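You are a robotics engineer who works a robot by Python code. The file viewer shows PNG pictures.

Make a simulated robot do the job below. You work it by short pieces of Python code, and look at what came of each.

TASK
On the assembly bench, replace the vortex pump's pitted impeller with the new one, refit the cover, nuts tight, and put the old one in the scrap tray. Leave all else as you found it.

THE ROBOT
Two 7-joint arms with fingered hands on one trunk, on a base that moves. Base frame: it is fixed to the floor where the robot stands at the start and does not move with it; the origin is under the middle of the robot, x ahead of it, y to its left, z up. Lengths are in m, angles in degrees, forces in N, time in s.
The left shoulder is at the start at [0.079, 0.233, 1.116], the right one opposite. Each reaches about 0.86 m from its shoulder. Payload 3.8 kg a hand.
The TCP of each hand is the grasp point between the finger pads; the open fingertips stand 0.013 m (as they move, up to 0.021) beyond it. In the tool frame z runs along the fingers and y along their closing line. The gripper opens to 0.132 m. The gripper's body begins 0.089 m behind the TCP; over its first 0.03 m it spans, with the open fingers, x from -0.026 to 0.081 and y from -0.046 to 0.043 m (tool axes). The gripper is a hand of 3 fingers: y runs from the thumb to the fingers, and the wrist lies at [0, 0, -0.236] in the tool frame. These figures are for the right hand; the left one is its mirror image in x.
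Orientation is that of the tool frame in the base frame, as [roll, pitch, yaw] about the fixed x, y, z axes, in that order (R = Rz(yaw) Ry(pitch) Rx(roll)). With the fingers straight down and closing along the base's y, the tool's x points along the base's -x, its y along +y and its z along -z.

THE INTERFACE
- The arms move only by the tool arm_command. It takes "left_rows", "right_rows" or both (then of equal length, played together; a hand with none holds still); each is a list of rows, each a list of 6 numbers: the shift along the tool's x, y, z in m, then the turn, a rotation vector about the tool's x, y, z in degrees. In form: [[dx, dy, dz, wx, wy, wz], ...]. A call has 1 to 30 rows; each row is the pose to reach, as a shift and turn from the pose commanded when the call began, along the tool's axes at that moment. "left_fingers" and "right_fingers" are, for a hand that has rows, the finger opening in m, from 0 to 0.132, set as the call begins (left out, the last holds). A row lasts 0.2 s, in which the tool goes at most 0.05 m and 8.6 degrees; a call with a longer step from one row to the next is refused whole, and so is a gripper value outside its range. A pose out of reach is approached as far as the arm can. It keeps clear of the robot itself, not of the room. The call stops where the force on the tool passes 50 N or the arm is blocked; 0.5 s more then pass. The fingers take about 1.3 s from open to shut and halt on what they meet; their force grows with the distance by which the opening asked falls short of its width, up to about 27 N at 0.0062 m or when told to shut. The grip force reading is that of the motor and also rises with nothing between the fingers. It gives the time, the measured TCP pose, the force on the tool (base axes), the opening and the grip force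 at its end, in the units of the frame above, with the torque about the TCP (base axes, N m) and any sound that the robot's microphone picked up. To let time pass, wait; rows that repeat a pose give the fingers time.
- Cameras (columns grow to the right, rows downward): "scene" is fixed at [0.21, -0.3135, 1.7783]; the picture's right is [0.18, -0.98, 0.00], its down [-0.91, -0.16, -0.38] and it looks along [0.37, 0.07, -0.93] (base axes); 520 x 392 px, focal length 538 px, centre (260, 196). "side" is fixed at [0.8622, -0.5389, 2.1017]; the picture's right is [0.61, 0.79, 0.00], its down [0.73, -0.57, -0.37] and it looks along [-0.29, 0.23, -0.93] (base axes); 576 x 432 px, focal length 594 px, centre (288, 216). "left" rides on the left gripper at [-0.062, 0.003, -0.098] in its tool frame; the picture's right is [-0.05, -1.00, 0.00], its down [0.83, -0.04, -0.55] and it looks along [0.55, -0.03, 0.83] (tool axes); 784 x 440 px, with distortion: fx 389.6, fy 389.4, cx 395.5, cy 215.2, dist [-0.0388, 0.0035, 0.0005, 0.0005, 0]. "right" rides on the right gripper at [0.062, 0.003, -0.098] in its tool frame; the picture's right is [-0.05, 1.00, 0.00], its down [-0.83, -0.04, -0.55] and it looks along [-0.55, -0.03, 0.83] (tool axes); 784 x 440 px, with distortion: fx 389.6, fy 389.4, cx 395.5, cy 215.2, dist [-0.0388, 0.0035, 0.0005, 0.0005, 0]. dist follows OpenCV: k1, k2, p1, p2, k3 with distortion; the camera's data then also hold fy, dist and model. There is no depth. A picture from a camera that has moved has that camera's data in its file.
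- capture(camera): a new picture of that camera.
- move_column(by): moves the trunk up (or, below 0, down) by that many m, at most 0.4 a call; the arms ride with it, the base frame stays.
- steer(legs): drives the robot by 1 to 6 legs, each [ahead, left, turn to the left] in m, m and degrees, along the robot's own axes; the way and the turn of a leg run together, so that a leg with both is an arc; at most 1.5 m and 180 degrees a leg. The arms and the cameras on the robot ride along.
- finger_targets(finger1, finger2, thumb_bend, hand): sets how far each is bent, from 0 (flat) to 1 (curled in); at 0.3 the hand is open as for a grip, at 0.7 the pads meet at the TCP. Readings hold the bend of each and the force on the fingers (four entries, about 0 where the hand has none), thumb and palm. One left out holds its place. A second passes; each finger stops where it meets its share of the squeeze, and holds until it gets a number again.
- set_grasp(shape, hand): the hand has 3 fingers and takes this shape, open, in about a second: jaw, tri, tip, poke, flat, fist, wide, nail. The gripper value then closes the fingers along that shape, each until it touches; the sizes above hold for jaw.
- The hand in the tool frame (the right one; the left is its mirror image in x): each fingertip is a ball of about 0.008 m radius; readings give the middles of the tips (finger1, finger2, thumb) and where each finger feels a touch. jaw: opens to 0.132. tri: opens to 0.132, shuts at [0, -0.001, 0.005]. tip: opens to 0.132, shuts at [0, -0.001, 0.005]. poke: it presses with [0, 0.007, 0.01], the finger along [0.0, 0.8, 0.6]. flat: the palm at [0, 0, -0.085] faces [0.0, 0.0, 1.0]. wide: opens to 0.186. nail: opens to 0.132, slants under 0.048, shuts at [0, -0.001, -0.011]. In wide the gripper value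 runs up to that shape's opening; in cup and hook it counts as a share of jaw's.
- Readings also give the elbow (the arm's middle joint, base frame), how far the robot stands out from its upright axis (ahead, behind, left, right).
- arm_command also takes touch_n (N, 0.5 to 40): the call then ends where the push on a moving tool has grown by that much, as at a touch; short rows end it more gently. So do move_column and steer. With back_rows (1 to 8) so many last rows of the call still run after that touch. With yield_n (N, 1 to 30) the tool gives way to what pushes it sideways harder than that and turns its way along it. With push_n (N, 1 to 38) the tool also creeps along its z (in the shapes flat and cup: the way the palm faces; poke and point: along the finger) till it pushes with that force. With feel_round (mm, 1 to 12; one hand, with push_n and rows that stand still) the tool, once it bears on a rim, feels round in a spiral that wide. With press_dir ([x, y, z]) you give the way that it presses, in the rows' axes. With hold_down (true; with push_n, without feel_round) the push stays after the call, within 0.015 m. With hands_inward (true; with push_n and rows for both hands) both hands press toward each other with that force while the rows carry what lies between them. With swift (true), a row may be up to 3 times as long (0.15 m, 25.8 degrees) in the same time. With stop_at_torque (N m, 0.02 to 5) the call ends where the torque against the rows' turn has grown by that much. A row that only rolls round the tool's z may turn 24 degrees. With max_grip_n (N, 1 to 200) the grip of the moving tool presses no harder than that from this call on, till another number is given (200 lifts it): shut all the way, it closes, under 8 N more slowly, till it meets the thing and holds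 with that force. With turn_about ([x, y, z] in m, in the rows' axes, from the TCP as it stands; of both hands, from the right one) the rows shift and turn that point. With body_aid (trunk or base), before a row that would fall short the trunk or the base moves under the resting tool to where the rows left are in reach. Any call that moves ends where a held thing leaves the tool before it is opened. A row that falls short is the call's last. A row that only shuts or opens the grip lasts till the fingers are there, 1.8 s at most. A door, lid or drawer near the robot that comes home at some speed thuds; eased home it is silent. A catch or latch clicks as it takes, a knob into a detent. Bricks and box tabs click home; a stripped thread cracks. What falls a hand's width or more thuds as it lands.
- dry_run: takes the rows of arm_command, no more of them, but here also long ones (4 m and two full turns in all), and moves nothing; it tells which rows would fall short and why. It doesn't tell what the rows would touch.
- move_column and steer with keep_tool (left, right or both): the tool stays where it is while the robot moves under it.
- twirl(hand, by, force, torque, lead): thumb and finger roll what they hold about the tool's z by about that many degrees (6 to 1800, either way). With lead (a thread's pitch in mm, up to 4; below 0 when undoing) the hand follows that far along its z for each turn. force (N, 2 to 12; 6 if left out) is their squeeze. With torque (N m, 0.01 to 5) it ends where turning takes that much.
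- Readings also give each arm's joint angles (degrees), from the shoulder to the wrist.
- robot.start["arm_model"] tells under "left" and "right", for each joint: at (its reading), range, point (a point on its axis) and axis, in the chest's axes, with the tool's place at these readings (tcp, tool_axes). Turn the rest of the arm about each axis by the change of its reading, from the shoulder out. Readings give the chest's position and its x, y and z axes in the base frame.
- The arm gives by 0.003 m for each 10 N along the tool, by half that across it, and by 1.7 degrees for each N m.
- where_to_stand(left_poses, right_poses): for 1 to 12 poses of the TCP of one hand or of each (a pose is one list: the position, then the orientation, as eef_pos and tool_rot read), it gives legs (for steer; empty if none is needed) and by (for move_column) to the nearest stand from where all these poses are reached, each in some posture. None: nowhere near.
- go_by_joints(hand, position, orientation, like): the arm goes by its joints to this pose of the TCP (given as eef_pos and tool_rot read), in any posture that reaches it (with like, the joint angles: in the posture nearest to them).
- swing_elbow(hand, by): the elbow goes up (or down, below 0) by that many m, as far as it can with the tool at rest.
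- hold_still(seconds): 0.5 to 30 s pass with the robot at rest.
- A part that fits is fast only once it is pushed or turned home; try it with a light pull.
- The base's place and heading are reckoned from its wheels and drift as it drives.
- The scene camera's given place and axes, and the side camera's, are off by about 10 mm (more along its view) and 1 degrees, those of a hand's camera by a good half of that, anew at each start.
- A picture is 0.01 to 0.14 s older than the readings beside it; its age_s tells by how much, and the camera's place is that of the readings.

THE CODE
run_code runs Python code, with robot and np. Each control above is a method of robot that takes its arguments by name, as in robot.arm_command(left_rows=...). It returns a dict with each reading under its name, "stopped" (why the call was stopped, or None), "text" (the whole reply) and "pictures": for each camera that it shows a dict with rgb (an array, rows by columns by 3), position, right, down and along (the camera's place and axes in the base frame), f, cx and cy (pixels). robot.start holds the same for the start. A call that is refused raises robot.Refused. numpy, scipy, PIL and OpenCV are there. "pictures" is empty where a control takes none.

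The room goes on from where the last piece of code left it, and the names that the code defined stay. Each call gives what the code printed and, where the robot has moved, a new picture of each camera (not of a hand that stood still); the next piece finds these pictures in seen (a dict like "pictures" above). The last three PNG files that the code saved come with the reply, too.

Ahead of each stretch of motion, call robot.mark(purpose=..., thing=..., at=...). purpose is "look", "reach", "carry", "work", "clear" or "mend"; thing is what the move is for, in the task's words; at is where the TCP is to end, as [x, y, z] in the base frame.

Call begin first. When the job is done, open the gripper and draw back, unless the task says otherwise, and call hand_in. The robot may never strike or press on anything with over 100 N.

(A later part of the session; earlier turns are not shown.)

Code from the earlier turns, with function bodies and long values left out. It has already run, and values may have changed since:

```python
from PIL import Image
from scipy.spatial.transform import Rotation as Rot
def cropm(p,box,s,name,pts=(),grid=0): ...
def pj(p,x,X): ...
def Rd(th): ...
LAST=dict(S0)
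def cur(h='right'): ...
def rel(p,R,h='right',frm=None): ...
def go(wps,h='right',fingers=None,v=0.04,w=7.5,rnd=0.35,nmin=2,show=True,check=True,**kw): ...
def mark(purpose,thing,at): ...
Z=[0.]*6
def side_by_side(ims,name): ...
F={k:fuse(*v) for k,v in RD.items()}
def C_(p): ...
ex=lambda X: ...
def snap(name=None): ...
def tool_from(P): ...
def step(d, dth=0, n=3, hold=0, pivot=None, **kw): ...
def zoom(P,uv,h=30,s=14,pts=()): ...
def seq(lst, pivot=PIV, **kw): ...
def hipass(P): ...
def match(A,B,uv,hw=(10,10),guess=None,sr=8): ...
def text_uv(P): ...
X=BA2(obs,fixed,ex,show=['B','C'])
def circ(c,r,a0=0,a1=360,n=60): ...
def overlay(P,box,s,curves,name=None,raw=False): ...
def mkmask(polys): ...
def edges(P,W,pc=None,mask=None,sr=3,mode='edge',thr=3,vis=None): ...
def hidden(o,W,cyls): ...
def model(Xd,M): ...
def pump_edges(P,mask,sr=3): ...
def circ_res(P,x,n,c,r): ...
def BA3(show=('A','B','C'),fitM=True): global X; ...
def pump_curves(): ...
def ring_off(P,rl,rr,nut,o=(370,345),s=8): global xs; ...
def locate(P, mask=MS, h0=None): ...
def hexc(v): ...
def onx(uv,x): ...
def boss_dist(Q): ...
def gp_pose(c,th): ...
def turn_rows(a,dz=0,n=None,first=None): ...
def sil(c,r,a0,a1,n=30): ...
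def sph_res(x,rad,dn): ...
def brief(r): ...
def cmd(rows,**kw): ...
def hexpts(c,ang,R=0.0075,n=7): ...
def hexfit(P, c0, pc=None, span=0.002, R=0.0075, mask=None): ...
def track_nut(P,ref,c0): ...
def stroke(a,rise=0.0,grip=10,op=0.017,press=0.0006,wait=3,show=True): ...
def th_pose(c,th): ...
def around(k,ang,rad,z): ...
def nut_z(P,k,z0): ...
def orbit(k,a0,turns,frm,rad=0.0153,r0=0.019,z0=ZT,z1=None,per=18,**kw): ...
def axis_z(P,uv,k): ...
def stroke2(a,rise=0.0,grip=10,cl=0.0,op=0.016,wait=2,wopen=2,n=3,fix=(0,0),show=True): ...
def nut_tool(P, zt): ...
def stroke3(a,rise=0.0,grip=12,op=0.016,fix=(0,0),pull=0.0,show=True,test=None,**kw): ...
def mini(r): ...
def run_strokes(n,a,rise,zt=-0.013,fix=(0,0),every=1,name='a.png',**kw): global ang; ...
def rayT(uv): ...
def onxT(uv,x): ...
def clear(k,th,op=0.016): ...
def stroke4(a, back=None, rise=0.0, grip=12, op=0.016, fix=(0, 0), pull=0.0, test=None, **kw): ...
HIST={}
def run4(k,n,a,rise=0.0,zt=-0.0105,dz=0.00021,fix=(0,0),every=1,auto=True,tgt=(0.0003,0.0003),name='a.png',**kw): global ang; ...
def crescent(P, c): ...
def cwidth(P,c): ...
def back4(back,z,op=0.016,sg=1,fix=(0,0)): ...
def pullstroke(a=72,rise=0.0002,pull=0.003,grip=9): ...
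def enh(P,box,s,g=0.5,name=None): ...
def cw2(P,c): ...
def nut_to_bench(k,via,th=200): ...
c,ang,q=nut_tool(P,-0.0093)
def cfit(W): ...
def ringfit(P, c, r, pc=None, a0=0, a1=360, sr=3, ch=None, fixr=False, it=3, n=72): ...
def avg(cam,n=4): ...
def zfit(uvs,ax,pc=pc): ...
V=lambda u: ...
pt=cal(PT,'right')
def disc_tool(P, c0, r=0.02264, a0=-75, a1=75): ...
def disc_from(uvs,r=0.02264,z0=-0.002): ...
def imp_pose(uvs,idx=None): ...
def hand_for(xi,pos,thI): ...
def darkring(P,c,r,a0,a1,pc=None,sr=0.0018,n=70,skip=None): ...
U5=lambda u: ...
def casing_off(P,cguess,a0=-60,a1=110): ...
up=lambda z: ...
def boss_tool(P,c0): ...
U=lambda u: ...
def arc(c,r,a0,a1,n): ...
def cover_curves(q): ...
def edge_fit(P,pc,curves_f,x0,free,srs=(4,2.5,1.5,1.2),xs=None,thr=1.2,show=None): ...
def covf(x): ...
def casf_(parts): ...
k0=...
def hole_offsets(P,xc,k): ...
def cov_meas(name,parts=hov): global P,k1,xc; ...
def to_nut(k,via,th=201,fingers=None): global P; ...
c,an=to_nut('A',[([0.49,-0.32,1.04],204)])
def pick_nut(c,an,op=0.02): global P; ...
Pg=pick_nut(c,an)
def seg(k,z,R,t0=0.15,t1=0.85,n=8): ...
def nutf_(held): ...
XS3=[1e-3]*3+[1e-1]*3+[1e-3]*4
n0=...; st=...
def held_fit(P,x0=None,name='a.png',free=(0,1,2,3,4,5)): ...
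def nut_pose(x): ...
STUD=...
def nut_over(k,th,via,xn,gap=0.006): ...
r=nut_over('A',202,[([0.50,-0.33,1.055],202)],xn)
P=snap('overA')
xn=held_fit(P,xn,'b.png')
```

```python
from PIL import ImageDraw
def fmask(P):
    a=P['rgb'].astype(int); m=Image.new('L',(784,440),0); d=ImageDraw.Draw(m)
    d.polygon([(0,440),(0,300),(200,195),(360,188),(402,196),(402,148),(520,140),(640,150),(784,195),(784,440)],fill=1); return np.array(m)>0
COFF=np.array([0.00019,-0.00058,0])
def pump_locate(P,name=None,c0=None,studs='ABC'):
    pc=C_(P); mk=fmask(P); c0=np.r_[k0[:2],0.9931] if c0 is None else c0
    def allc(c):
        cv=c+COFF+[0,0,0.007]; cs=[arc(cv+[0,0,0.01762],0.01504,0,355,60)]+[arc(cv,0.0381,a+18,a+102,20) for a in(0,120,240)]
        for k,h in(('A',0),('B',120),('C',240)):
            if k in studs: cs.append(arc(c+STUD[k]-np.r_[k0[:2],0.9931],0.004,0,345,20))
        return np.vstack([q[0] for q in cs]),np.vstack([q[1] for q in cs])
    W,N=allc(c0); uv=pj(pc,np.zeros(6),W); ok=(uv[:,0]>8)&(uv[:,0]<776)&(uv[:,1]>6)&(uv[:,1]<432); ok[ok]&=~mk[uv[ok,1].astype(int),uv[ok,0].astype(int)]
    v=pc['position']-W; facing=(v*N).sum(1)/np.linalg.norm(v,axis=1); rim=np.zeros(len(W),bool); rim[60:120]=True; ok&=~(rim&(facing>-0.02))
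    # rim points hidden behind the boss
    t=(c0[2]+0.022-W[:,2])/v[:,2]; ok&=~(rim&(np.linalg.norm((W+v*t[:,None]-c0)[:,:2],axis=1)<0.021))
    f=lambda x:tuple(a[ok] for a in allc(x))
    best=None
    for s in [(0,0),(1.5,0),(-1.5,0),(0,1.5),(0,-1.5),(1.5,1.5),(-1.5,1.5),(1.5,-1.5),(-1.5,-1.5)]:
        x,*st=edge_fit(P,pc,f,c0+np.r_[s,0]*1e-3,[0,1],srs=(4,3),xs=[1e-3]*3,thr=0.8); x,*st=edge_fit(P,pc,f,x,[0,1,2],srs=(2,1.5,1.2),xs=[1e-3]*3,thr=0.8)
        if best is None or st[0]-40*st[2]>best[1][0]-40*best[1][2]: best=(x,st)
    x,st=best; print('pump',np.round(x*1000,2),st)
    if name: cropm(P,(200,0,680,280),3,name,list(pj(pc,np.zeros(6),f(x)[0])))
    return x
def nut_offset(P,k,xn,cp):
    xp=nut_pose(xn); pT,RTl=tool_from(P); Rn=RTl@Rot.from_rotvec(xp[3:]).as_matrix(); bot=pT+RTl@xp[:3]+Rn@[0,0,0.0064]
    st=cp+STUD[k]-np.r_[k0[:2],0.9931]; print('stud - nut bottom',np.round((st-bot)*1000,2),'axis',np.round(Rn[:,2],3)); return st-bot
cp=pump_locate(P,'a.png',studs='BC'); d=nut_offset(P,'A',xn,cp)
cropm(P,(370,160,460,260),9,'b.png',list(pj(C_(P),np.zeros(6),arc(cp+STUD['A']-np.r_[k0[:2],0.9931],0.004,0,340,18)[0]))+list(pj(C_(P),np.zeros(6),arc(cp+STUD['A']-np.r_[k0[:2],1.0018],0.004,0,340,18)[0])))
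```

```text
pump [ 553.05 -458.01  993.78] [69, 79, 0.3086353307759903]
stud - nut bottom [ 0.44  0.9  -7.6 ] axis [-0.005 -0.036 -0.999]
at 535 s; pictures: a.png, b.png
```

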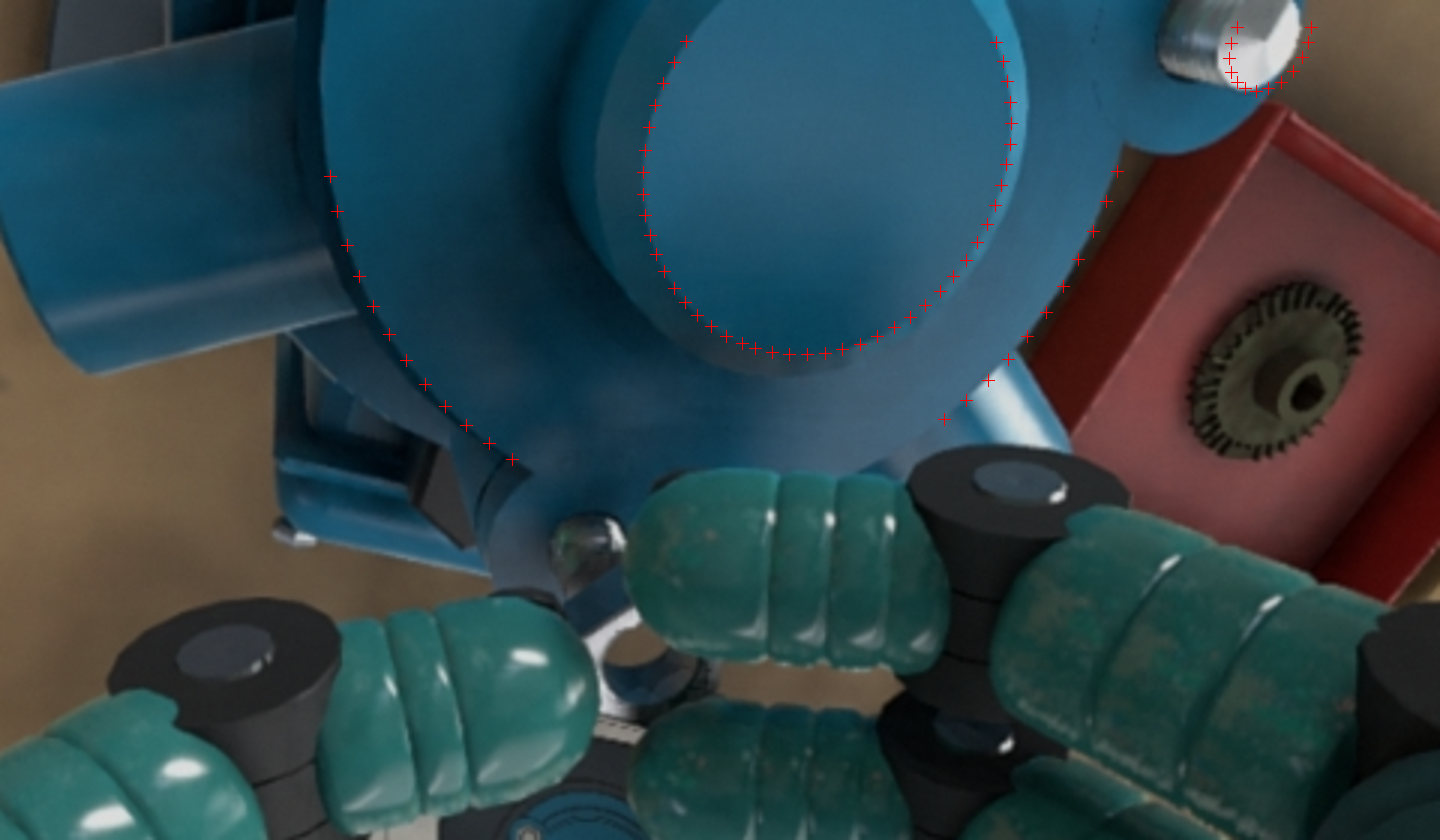

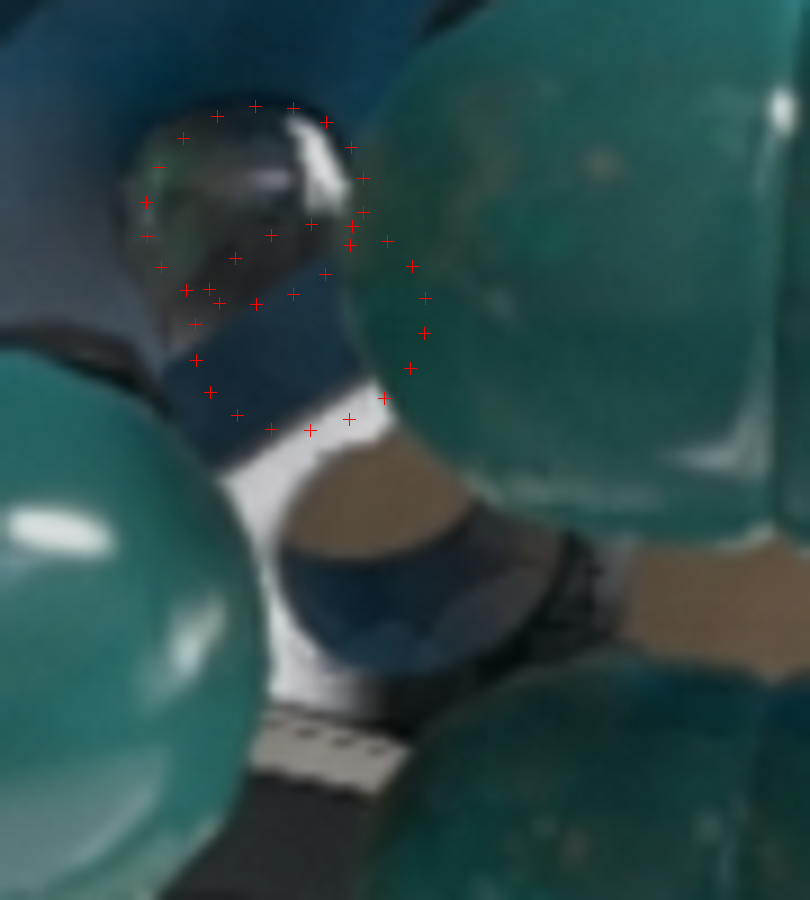

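```python
COFF=np.array([-0.00005,0.0,0]); mark('work','nut',[0.5975,-0.4595,1.002])
r=step([0.0005,0.0002,-0.006],n=3)
def look_nut(k,studs):
    global P,cp
    P=snap(); cp=pump_locate(P,None,c0=cp,studs=studs); d=nut_offset(P,k,xn,cp); S_=cp+STUD[k]-np.r_[k0[:2],0.9931]
    cropm(P,(370,160,460,260),9,'b.png',list(pj(C_(P),np.zeros(6),arc(S_,0.004,0,340,18)[0]))); return d
d=look_nut('A','BC')
```

```text
t 535.9 stop None | eef_pos=[0.5973, -0.4594, 1.0095] tool_rot=[168.5, 0.2, -157.7] wrist_force=[0.1, -0.2, -0.1] ft_torque=[0.02, -0.02, 0.02] grip_width=0.0023 grasp_force=6.5
    right joints allow a turn about the tool's z of: [90.0, -250.0]
pump [ 553.21 -459.29  992.48] [69, 81, 0.344813542678555]
stud - nut bottom [ 0.53  0.42 -2.97] axis [-0.004 -0.037 -0.999]
at 536 s; pictures: scene, right, side, b.png
```

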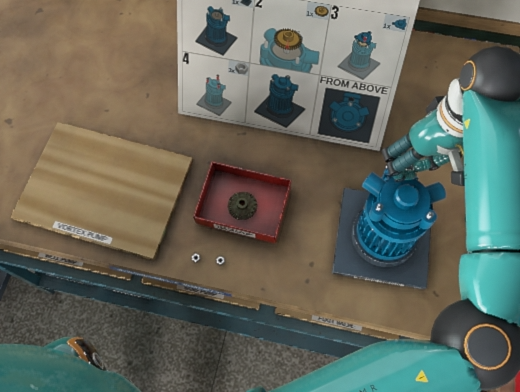

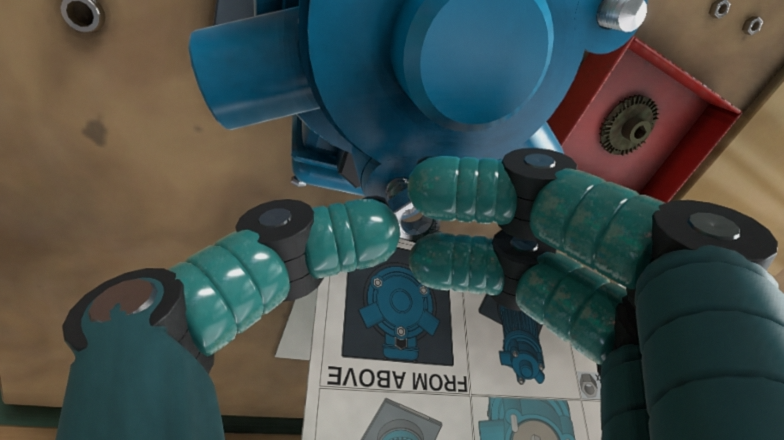

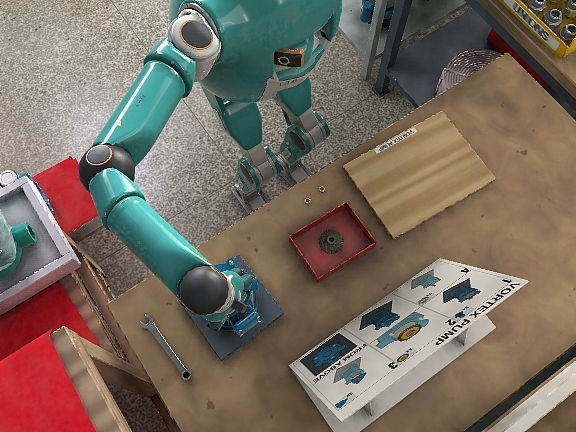

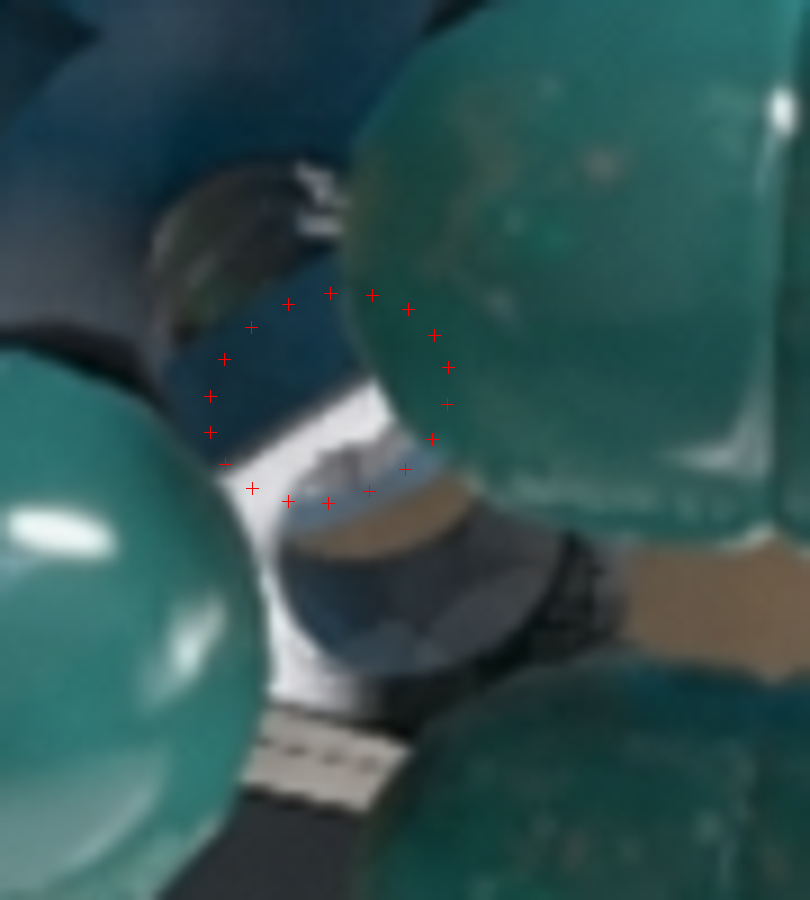

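```python
e=[0.0002,0.0002]
r=seq([([*e,-z],0) for z in(0.002,0.004,0.006,0.0075,0.009)],pivot=[0,0,0],touch_n=2.0); print(r['right_touch'],r['right_finger forces'])
d=look_nut('A','BC')
```

```text
t 537.5 stop stopped in row 5 (right hand): the force on the tool changed by as much as was asked; the commanded pose now lies on the row's line, as far along as the tool got | eef_pos=[0.5976, -0.4584, 1.0022] tool_rot=[168.5, 0.1, -157.7] wrist_force=[0.5, -0.2, 1.1] ft_torque=[-0.01, -0.03, -0.01] grip_width=0.0023 grasp_force=6.1
    right joints allow a turn about the tool's z of: [90.0, -250.0] / stopped in row 5 (right hand): the force on the tool changed by as much as was asked; the commanded pose now lies on the row's line, as far along as the tool got
[[0.0071, 0.003, -0.0047], [-0.0068, 0.0025, -0.0052], [-0.0013, -0.0052, -0.0043]] [3.5, 4.6, 0.0, 0.0, 5.0, 0.0]
pump [ 553.83 -458.88  992.82] [66, 76, 0.38772035677918243]
stud - nut bottom [-0.44  0.66  4.58] axis [-0.005 -0.038 -0.999]
at 538 s; pictures: scene, right, side, b.png
```

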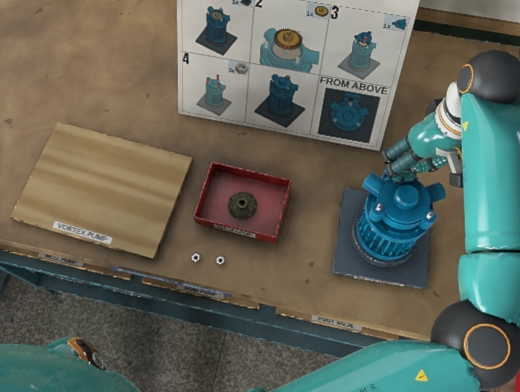

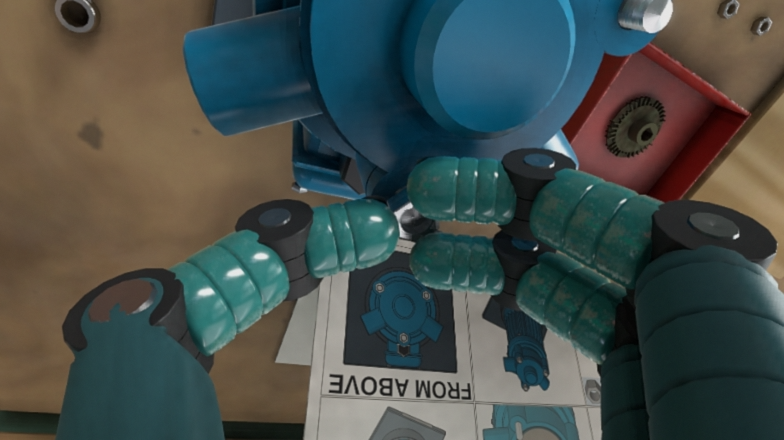

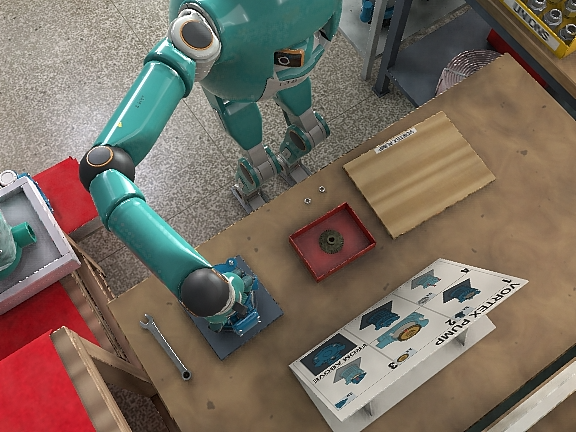

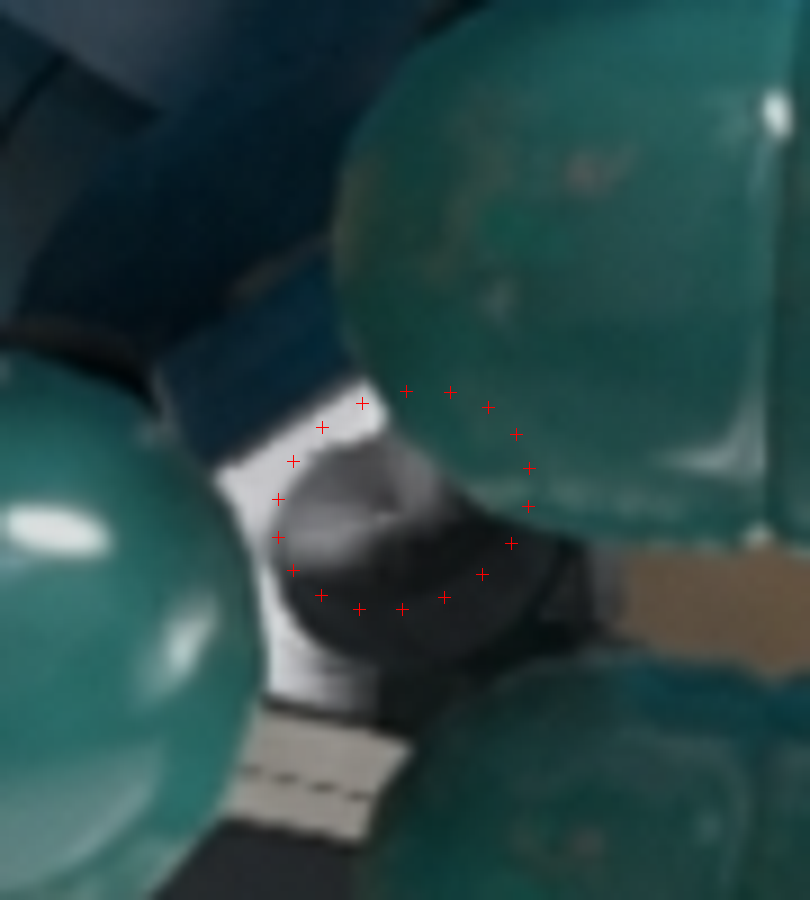

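```python
def upright(k,th,z=0.9983):
    global P,ang
    pT,RTl=tool_from(P); p,R=cur(); S_=cp+STUD[k]-np.r_[k0[:2],0.9931]
    tgt=np.r_[S_[:2],z+(cp[2]-0.9931)*0.5]-Rd(th)@[0,0.0005,0]+(p-pT)
    q=np.array(rel(tgt,Rd(th))); r=cmd([Z,Z]+[list(map(float,q*t)) for t in(0.25,0.6,0.9,1.0)],right_fingers=0.016)
    P=snap(); c,ang,qq=nut_tool(P,-0.0127); print(np.round(c*1000,1),round(ang),round(qq,2),'zT',tool_from(P)[0],'depth mark %.2f'%cw2(P,c)); cropm(P,(360,160,455,275),7,'a.png'); return c
c=upright('A',204)
```

```text
540.0 None [0.5972, -0.4603, 0.999] -156.3 F [-0.2, 1.2, -0.7] Tz 0.0 w 0.0151 0.0 [[15.2, -10.4], [15.7, -11.7], [-16.7, -12.1]] [0.0, 0.0, 0.0]
[  0.6  -1.  -12.7] 3 0.85 zT [ 0.5973 -0.4604  0.9993] depth mark 0.70
at 540 s; pictures: scene, right, side, a.png
```

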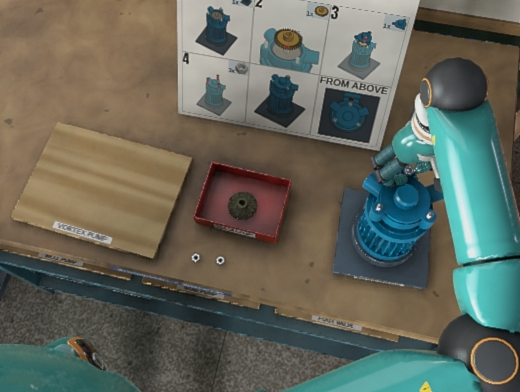

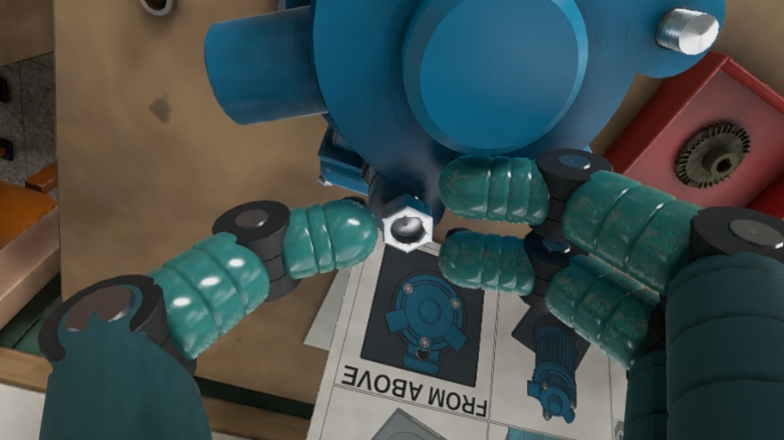

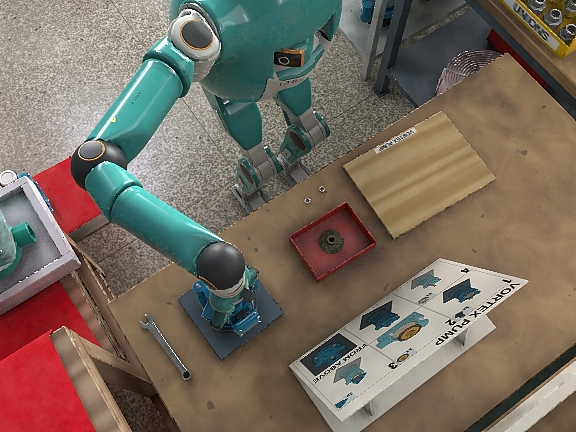

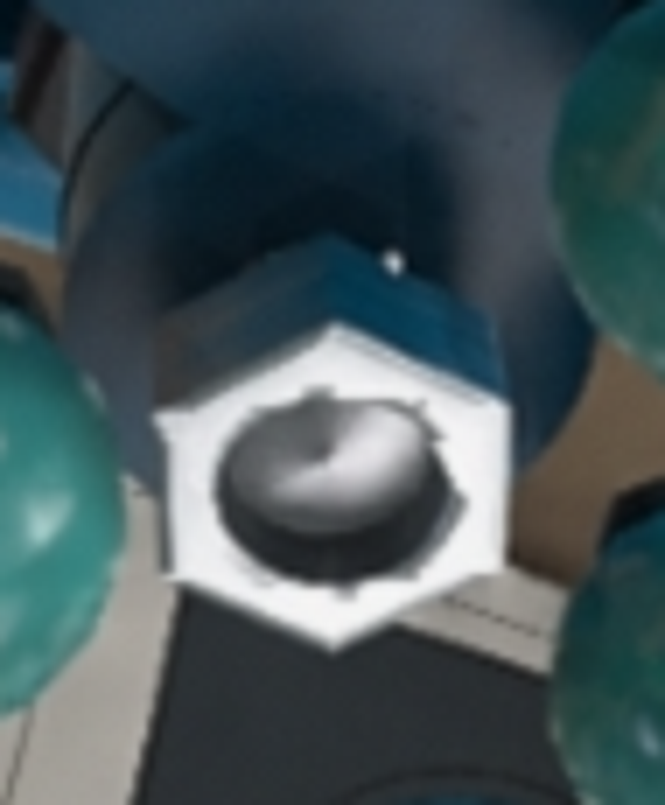

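```python
def run5(k,n,a=-72,rise=0.0,zt=-0.0125,fix=(0,0),every=1,name='a.png',**kw):
    global ang
    ims=[]; H=HIST.setdefault(k,[]); fix=np.array(fix,float)
    for i in range(n):
        r1,r2=stroke4(a,rise=rise if np.isscalar(rise) else rise[i],fix=fix,**kw); mini(r1); print('Tz',r1['right_ft_torque'][2],end=' '); fix=np.zeros(2)
        if r2 is None or r2['stopped']: print('ended',r2 and r2['stopped']); break
        P=snap(); pT,_=tool_from(P); c,an,q=nut_tool(P,zt); d=(np.sign(a)*(ang-an)-30)%60+30; ang=an
        H.append(dict(P=P,c=c,d=d,pT=pT,r1=r1)); print('#%d turned %.0f sum %.0f ang %.0f'%(len(H),d,sum(h['d'] for h in H),an),np.round(c[:2]*1000,1),'zT %.1f'%(pT[2]*1000),round(q,2),'mark %.2f'%cw2(P,c))
        if (n-1-i)%every==0: ims.append(cropm(P,(360,160,455,275),3.5,None))
    if ims: side_by_side(ims[-5:],name)
    return r1,r2
r1,r2=run5('A2',4,rise=-0.0002,pull=-0.0008,fix=(0,-0.001),grip=10)
```

```text
541.9  z 997.0 F [0.3, -1.6, 0.3] w 2.8 [1.4, 3.4, 5.2] | Tz 0.0 #1 turned 65 sum 65 ang 7 [ 0.8 -0.2] zT 999.0 0.85 mark 0.97
545.7  z 998.2 F [0.1, 0.1, -0.4] w 1.2 [5.9, 4.8, 7.9] | Tz 0.0 #2 turned 59 sum 124 ang 6 [-0.6  0. ] zT 998.6 0.9 mark 1.05
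549.1  z 997.2 F [-1.0, -2.6, 0.0] w 0.6 [1.1, 4.9, 6.5] | Tz -0.01 #3 turned 63 sum 186 ang 9 [ 1.5 -0.1] zT 998.1 0.85 mark 1.47
552.7  z 997.3 F [-0.2, -1.4, 1.2] w 1.1 [5.2, 5.3, 8.3] | Tz -0.01 #4 turned 58 sum 244 ang 7 [-0.2  0.7] zT 997.5 0.87 mark 1.65
at 554 s; pictures: scene, side, a.png
```

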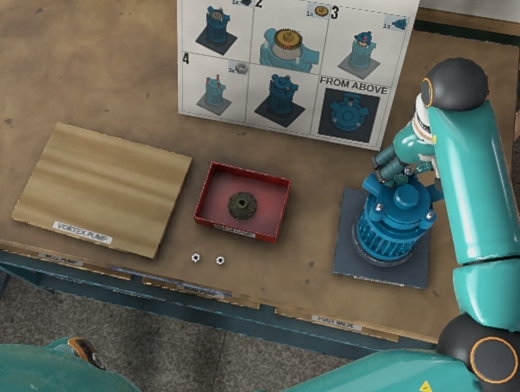

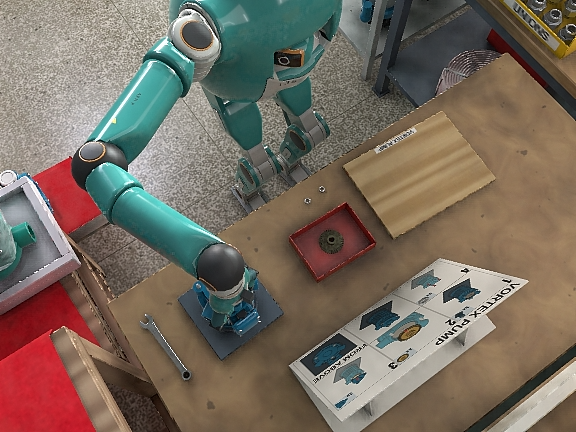

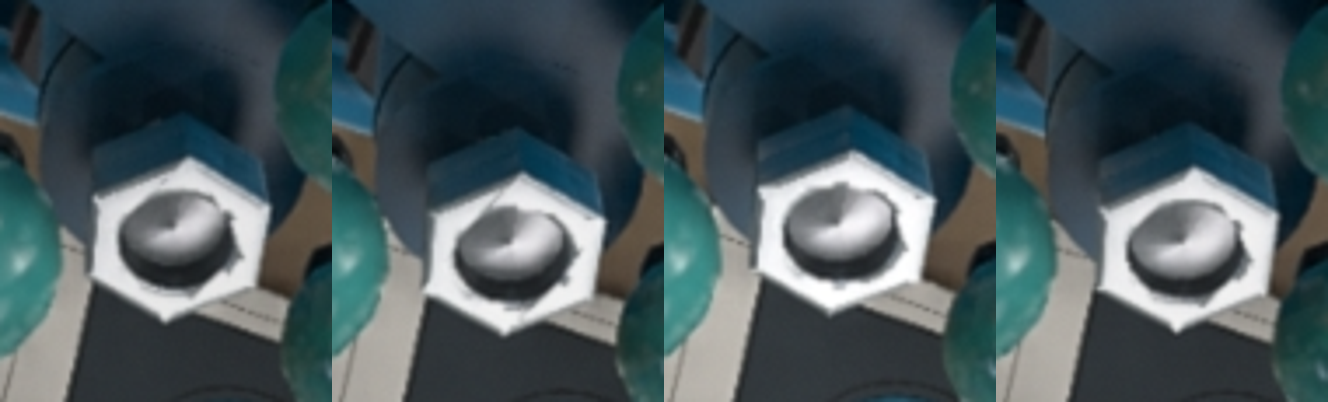

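```python
r1,r2=run5('A2',17,rise=[0]*10+[-0.00005]*7,zt=-0.011,every=4,grip=12)
```

```text
556.1  z 996.1 F [-0.9, -2.7, 0.5] w 2.6 [1.1, 3.2, 6.0] | Tz 0.01 #5 turned 57 sum 301 ang 4 [-1.2 -0.8] zT 997.7 0.9 mark 2.13
559.6  z 997.9 F [-1.9, -3.4, -0.2] w 1.4 [2.6, 4.3, 8.4] | Tz 0.02 #6 turned 63 sum 364 ang 7 [-1.1  0.3] zT 997.9 0.92 mark 2.51
563.2  z 995.0 F [-1.8, -2.0, -0.6] w 1.4 [1.6, 3.3, 5.6] | Tz 0.01 #7 turned 61 sum 425 ang 7 [-1.  -0.3] zT 997.6 0.89 mark 2.86
566.6  z 996.9 F [-1.3, -1.0, 0.8] w 2.8 [5.2, 3.5, 6.9] | Tz -0.02 #8 turned 58 sum 483 ang 5 [-1.4  0.1] zT 997.4 0.92 mark 2.98
569.9  z 996.8 F [-2.0, 0.4, 0.2] w 3.3 [5.1, 4.1, 7.1] | Tz 0.05 #9 turned 60 sum 543 ang 5 [-0.7  0.4] zT 998.0 0.89 mark 3.24
573.3  z 997.8 F [-3.0, 2.8, -0.2] w 2.8 [7.2, 4.2, 7.1] | Tz 0.04 #10 turned 56 sum 599 ang 2 [-0.2  0.5] zT 998.5 0.88 mark 3.39
576.8  z 997.1 F [-2.3, 2.3, 0.8] w 1.8 [8.3, 6.4, 9.2] | Tz 0.0 #11 turned 61 sum 660 ang 3 [-0.7  0.1] zT 996.2 0.91 mark 3.69
580.2  z 996.7 F [-1.5, 0.3, 0.1] w 0.5 [6.5, 5.8, 9.7] | Tz 0.0 #12 turned 62 sum 723 ang 5 [-0.1  0.4] zT 998.2 0.89 mark 3.71
583.6  z 998.0 F [-2.8, 2.1, 0.5] w 1.9 [7.8, 6.8, 9.8] | Tz 0.0 #13 turned 59 sum 782 ang 5 [0.1 0.8] zT 998.7 0.88 mark 3.84
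587.0  z 997.0 F [-3.2, 2.3, 0.3] w 1.4 [9.0, 6.6, 10.6] | Tz 0.06 #14 turned 65 sum 848 ang 10 [ 0.1 -0. ] zT 999.1 0.9 mark 3.83
590.8  z 998.0 F [-1.0, 0.9, 1.8] w 3.2 [7.7, 8.4, 8.6] | Tz 0.01 #15 turned 57 sum 905 ang 8 [1.3 0.5] zT 997.4 0.86 mark 3.92
594.2  z 996.2 F [-1.8, 0.3, -0.1] w 0.3 [9.1, 6.2, 10.3] | Tz 0.02 #16 turned 63 sum 968 ang 11 [0.1 0.4] zT 996.8 0.89 mark 3.69
597.6  z 996.7 F [-2.8, 0.8, 0.3] w 2.0 [8.0, 7.4, 10.7] | Tz 0.0 #17 turned 60 sum 1028 ang 11 [0.5 0.6] zT 997.4 0.91 mark 2.58
600.9  z 997.4 F [-3.6, 1.9, 2.1] w 3.0 [9.8, 7.9, 8.4] | Tz 0.0 #18 turned 59 sum 1087 ang 10 [1.3 0.3] zT 997.7 0.86 mark 2.60
604.4  z 998.6 F [-1.1, -1.0, 3.3] w 1.6 [7.6, 7.6, 11.0] | Tz -0.01 #19 turned 60 sum 1147 ang 10 [0.9 0.7] zT 997.9 0.86 mark 1.90
607.7  z 997.8 F [-3.5, 0.8, -0.1] w 2.4 [5.6, 3.8, 4.8] | Tz 0.03 #20 turned 63 sum 1210 ang 13 [1.5 0.3] zT 997.6 0.84 mark 1.90
610.9  z 998.8 F [-1.2, 0.0, 0.6] w 2.8 [7.0, 6.1, 8.4] | Tz 0.03 #21 turned 57 sum 1267 ang 10 [2.3 0.2] zT 999.9 0.77 mark 1.90
at 613 s; pictures: scene, side, a.png
```

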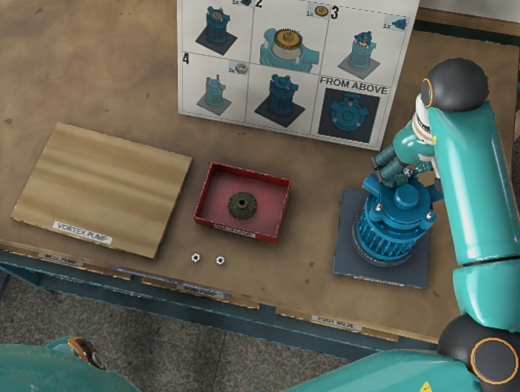

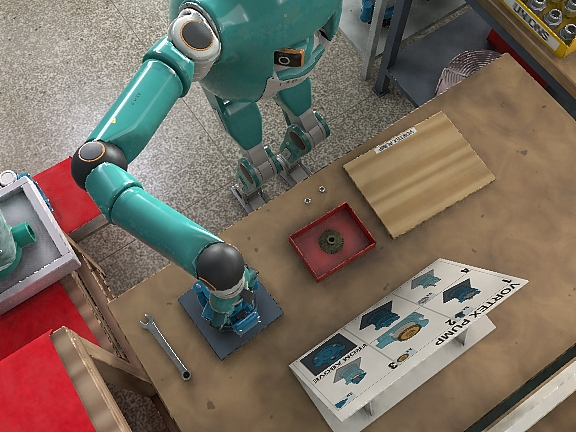

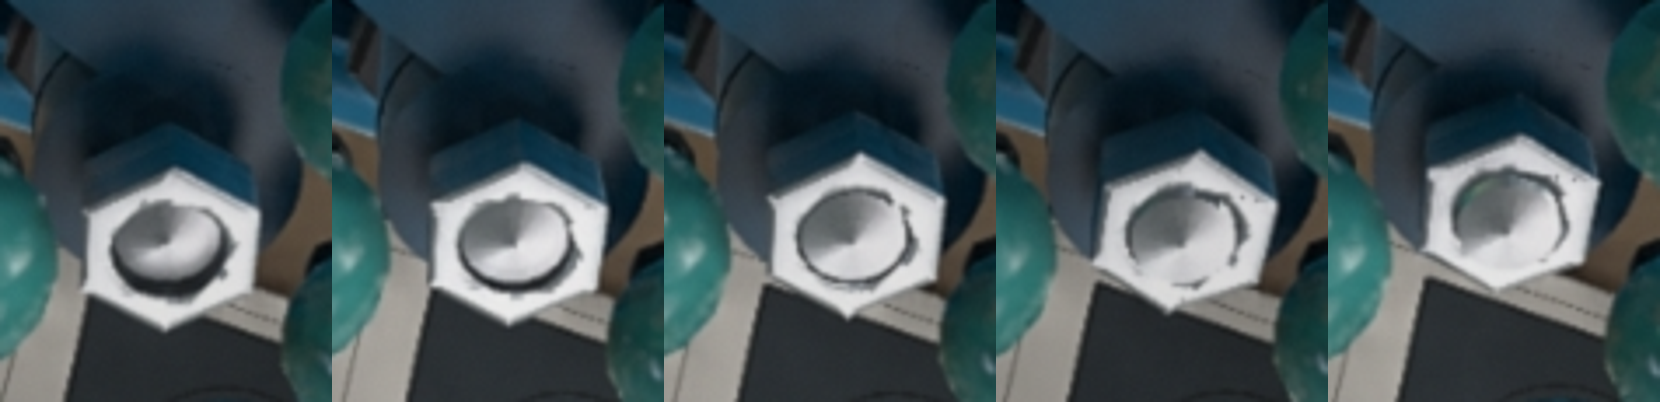

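```python
for i in range(4):
    r1,r2=run5('A2',1,rise=-0.0006 if i==0 else 0,zt=-0.0095,grip=12,fix=(0,0))
    h=HIST['A2'][-1]
    if r2 is None or abs(r1['right_ft_torque'][2])>0.09 or abs(h['d']-60)>12: break
side_by_side([cropm(h['P'],(360,160,455,275),3.5,None) for h in HIST['A2'][-4:]],'a.png')
```

```text
614.5  z 997.4 F [-2.3, 1.7, 1.0] w 2.7 [7.0, 3.9, 5.3] | Tz 0.0 #22 turned 64 sum 1331 ang 14 [ 0.  -0.4] zT 996.8 0.91 mark 1.90
618.2  z 997.3 F [0.9, -0.3, 3.0] w 2.7 [4.2, 5.1, 5.3] | Tz 0.02 #23 turned 57 sum 1388 ang 10 [ 0.9 -0.1] zT 997.3 0.88 mark 1.90
621.6  z 996.7 F [-2.8, 2.2, 0.0] w 1.6 [9.4, 7.3, 9.9] | Tz 0.03 #24 turned 59 sum 1447 ang 9 [0.3 0.2] zT 996.7 0.9 mark 1.90
624.9  z 997.0 F [-2.5, 0.2, 2.5] w 2.0 [9.8, 6.9, 12.6] | Tz 0.1 #25 turned 41 sum 1488 ang 51 [ 0.5 -0.1] zT 996.6 0.88 mark 1.90
at 626 s; pictures: scene, side, a.png
```

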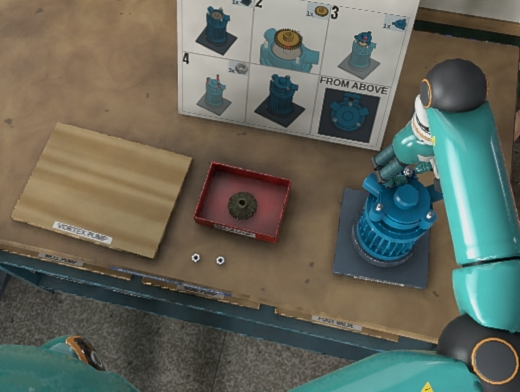

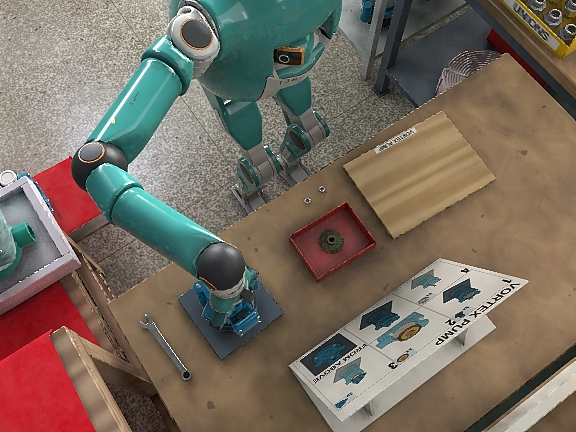

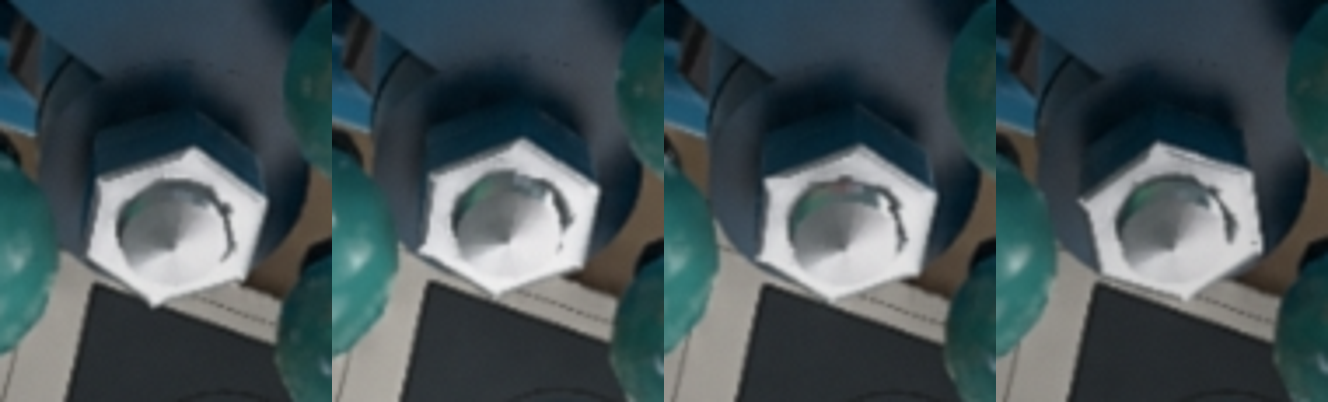

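```python
mark('clear','nut',[0.597,-0.46,1.05])
c,an=to_nut('B',[([0.51,-0.32,1.04],202)],fingers=0.02)
```

```text
t 629.2 stop None | eef_pos=[0.4602, -0.1706, 0.8152] tool_rot=[179.8, -0.1, -158.6] wrist_force=[-0.1, -0.6, 0.7] ft_torque=[-0.01, -0.01, -0.02] grip_width=0.0194 grasp_force=0.0
    right joints allow a turn about the tool's z of: [20.0, -320.0]
[ 0.4596 -0.1715  0.8149] [-1.4  3.   7.7] 58.47864120202508 0.6087374803742773
at 629 s; pictures: scene, right, side, a.png
```

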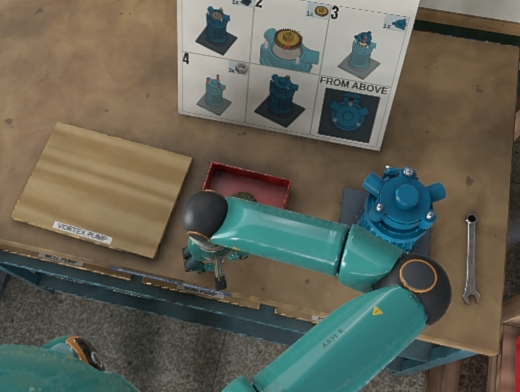

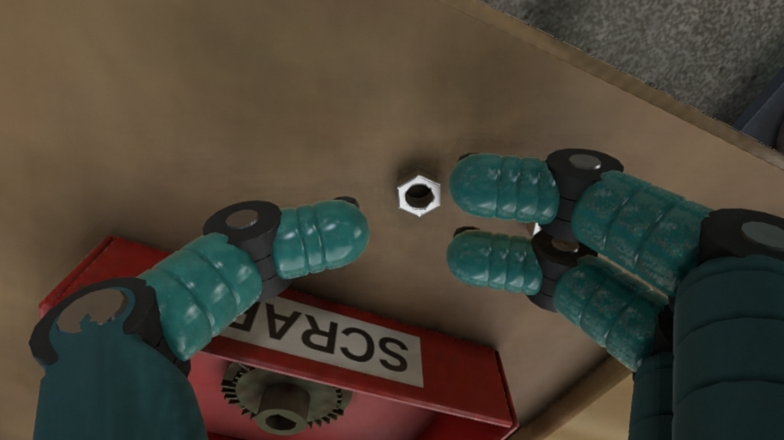

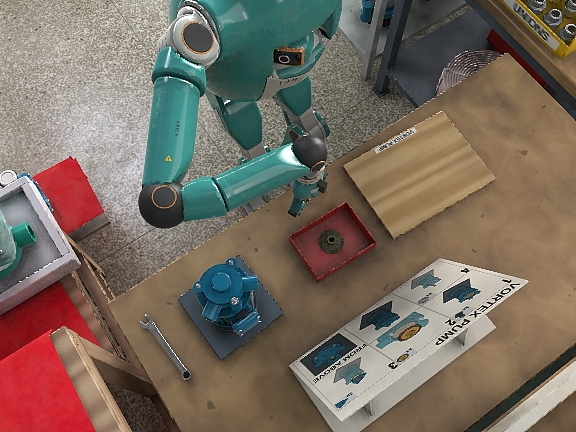

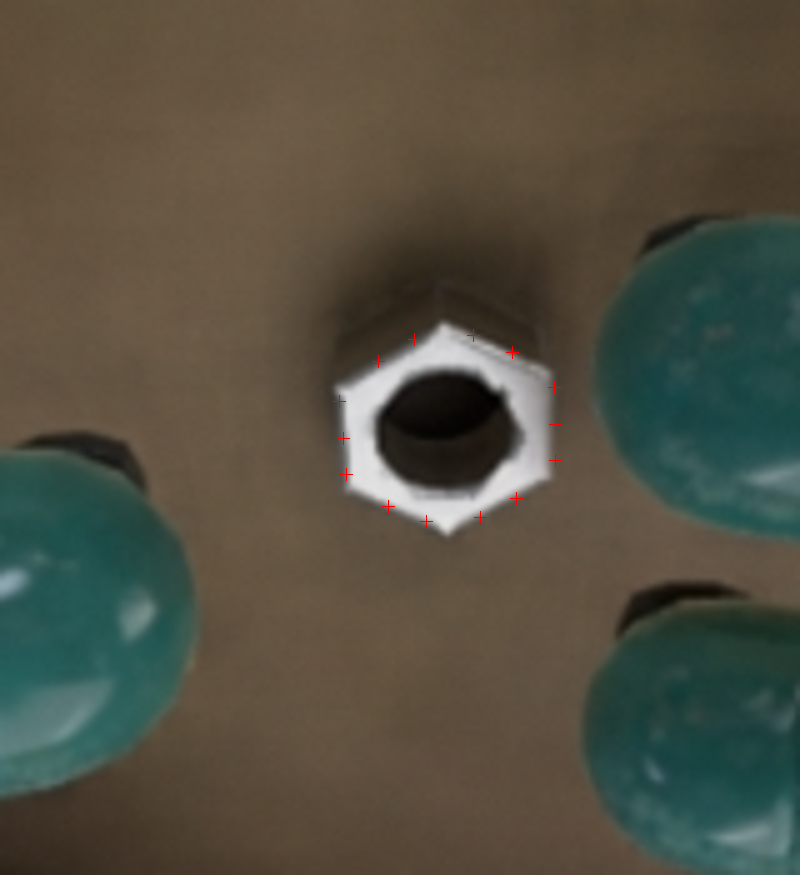

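```python
Pg=pick_nut(c,an,op=None)
mark('carry','nut',[*STUD['B'][:2],1.002])
r=cmd([[0,0,-0.004,0,0,0],[0,0,-0.012,0,0,0],[0,0,-0.02,0,0,0]]); print(r['right_touch'])
P=snap('heldB'); xn=held_fit(P,xn,'a.png')
```

```text
630.2 None [0.4597, -0.1675, 0.799] -157.4 F [1.0, -0.4, -0.4] Tz -0.03 w 0.0194 0.0 [[17.7, -10.6], [18.7, -9.5], [-19.1, -12.1]] [0.0, 0.0, 0.0]
   nut in hand [ 0.7  1.2 -9. ] 2 0.71
630.9 None [0.4607, -0.1689, 0.7972] -157.3 F [-0.7, 0.0, 2.7] Tz 0.0 w 0.0195 0.1 [[17.7, -10.6], [17.7, -11.7], [-19.1, -12.1]] [0.1, 2.5, 0.0]
632.2 None [0.4614, -0.1679, 0.7964] -157.4 F [-0.8, -0.5, 0.7] Tz -0.01 w 0.0031 6.0 [[7.3, -10.7], [7.8, -10.7], [-11.6, -12.6]] [3.3, 2.8, 4.4]
[[0.0076, 0.0035, -0.0065], [-0.0061, 0.0027, -0.0063], [0.0005, -0.0052, -0.0094]]
633.2 None [0.4609, -0.1671, 0.8184] -157.4 F [0.4, 0.4, 0.8] Tz -0.01 w 0.0026 6.2 [[7.3, -10.7], [7.8, -10.7], [-10.9, -12.1]] [3.5, 3.3, 4.0]
[[0.0072, 0.0026, -0.0054], [-0.0074, 0.0043, -0.0056], [0.0001, -0.005, -0.0073]]
nut [ 0.9   1.34 -9.58] [10.6  0.2  0.8] [53, 57, 0.31481689809866764]
at 633 s; pictures: scene, right, side, a.png
```

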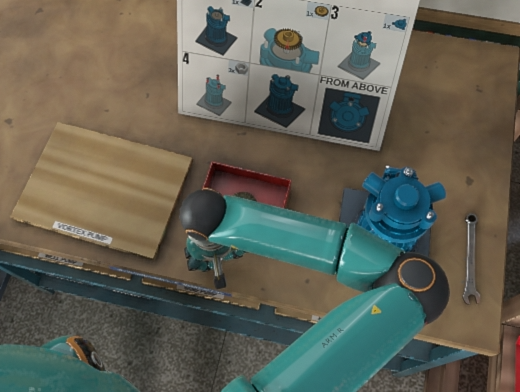

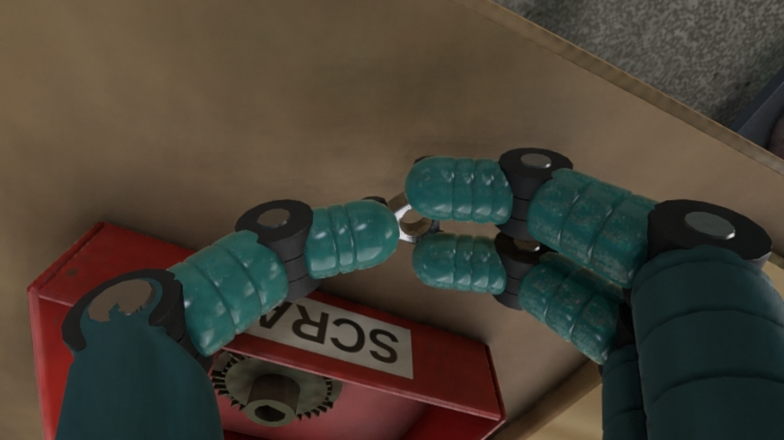

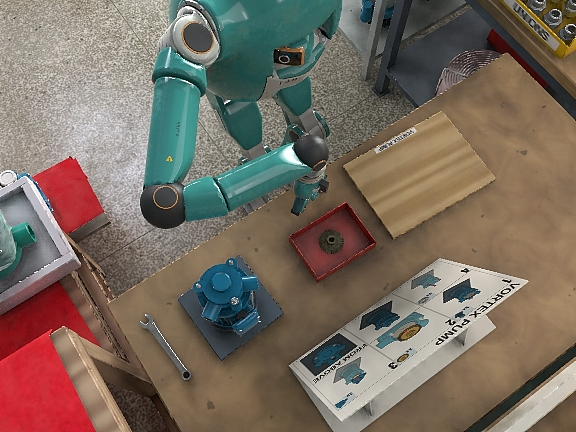

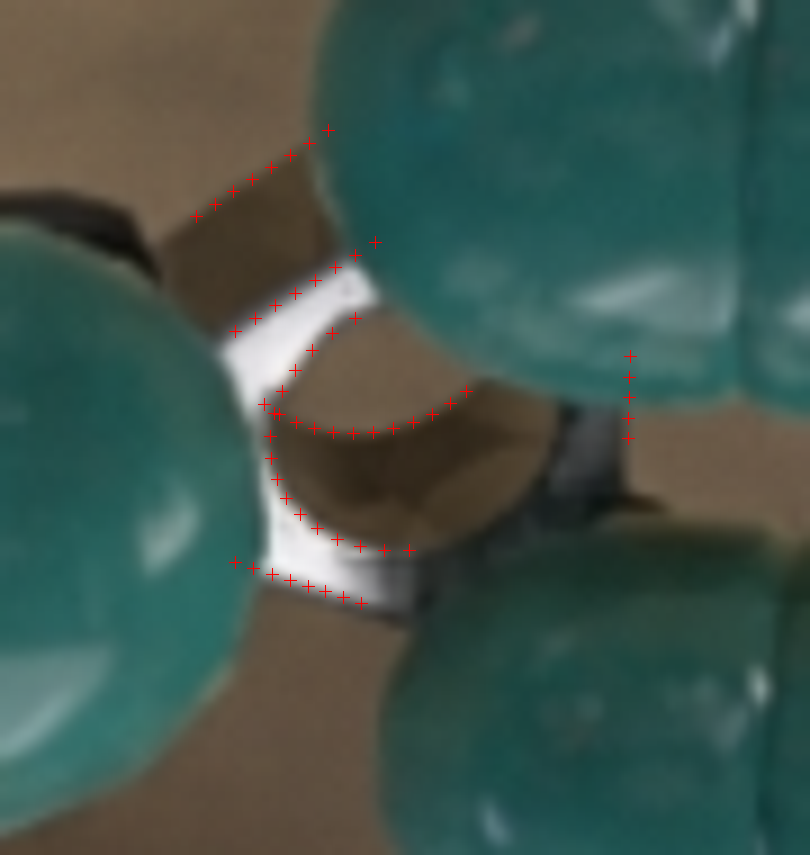

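```python
def nut_over(k,th,via,xn,gap=0.004,th1=None):
    xp=nut_pose(xn); xp[4]=0
    pH,RH=hand_for(xp,STUD[k]+[0,0,gap+0.0064],th); p,R=cur(); th0=LAST['right_tool_rot'][2]%360
    return go([([p[0],p[1],0.93],th1 or th0)]+via+[(pH+[0,0,0.035],RH),(pH,RH)],v=0.034,w=7.5,rnd=0.4)
r=nut_over('B',322,[([0.49,-0.32,1.055],288)],xn,th1=226); print(r['right_touch'])
P=snap('overB'); xn=held_fit(P,xn,'c.png'); cp=pump_locate(P,'a.png',studs='CA'); d=look_nut('B','CA')
```

```text
t 637.4 stop None | eef_pos=[0.5318, -0.4222, 1.0089] tool_rot=[169.1, -0.1, -38.1] wrist_force=[0.3, 0.1, -0.6] ft_torque=[-0.02, 0.0, 0.03] grip_width=0.0027 grasp_force=6.3
    right joints allow a turn about the tool's z of: [190.0, -150.0]
[[0.0072, 0.0024, -0.0047], [-0.0078, 0.0028, -0.0042], [-0.0002, -0.005, -0.0066]]
nut [ 1.21  0.77 -9.85] [ 8.  -1.8 -0.4] [50, 57, 0.4655122569218553]
pump [ 551.38 -458.56  992.77] [54, 88, 0.6316418967981394]
pump [ 551.61 -458.53  993.25] [58, 95, 0.6179178959624183]
stud - nut bottom [-3.49  2.08 -2.49] axis [-0.054 -0.022 -0.998]
at 637 s; pictures: scene, right, side, c.png, a.png, b.png
```

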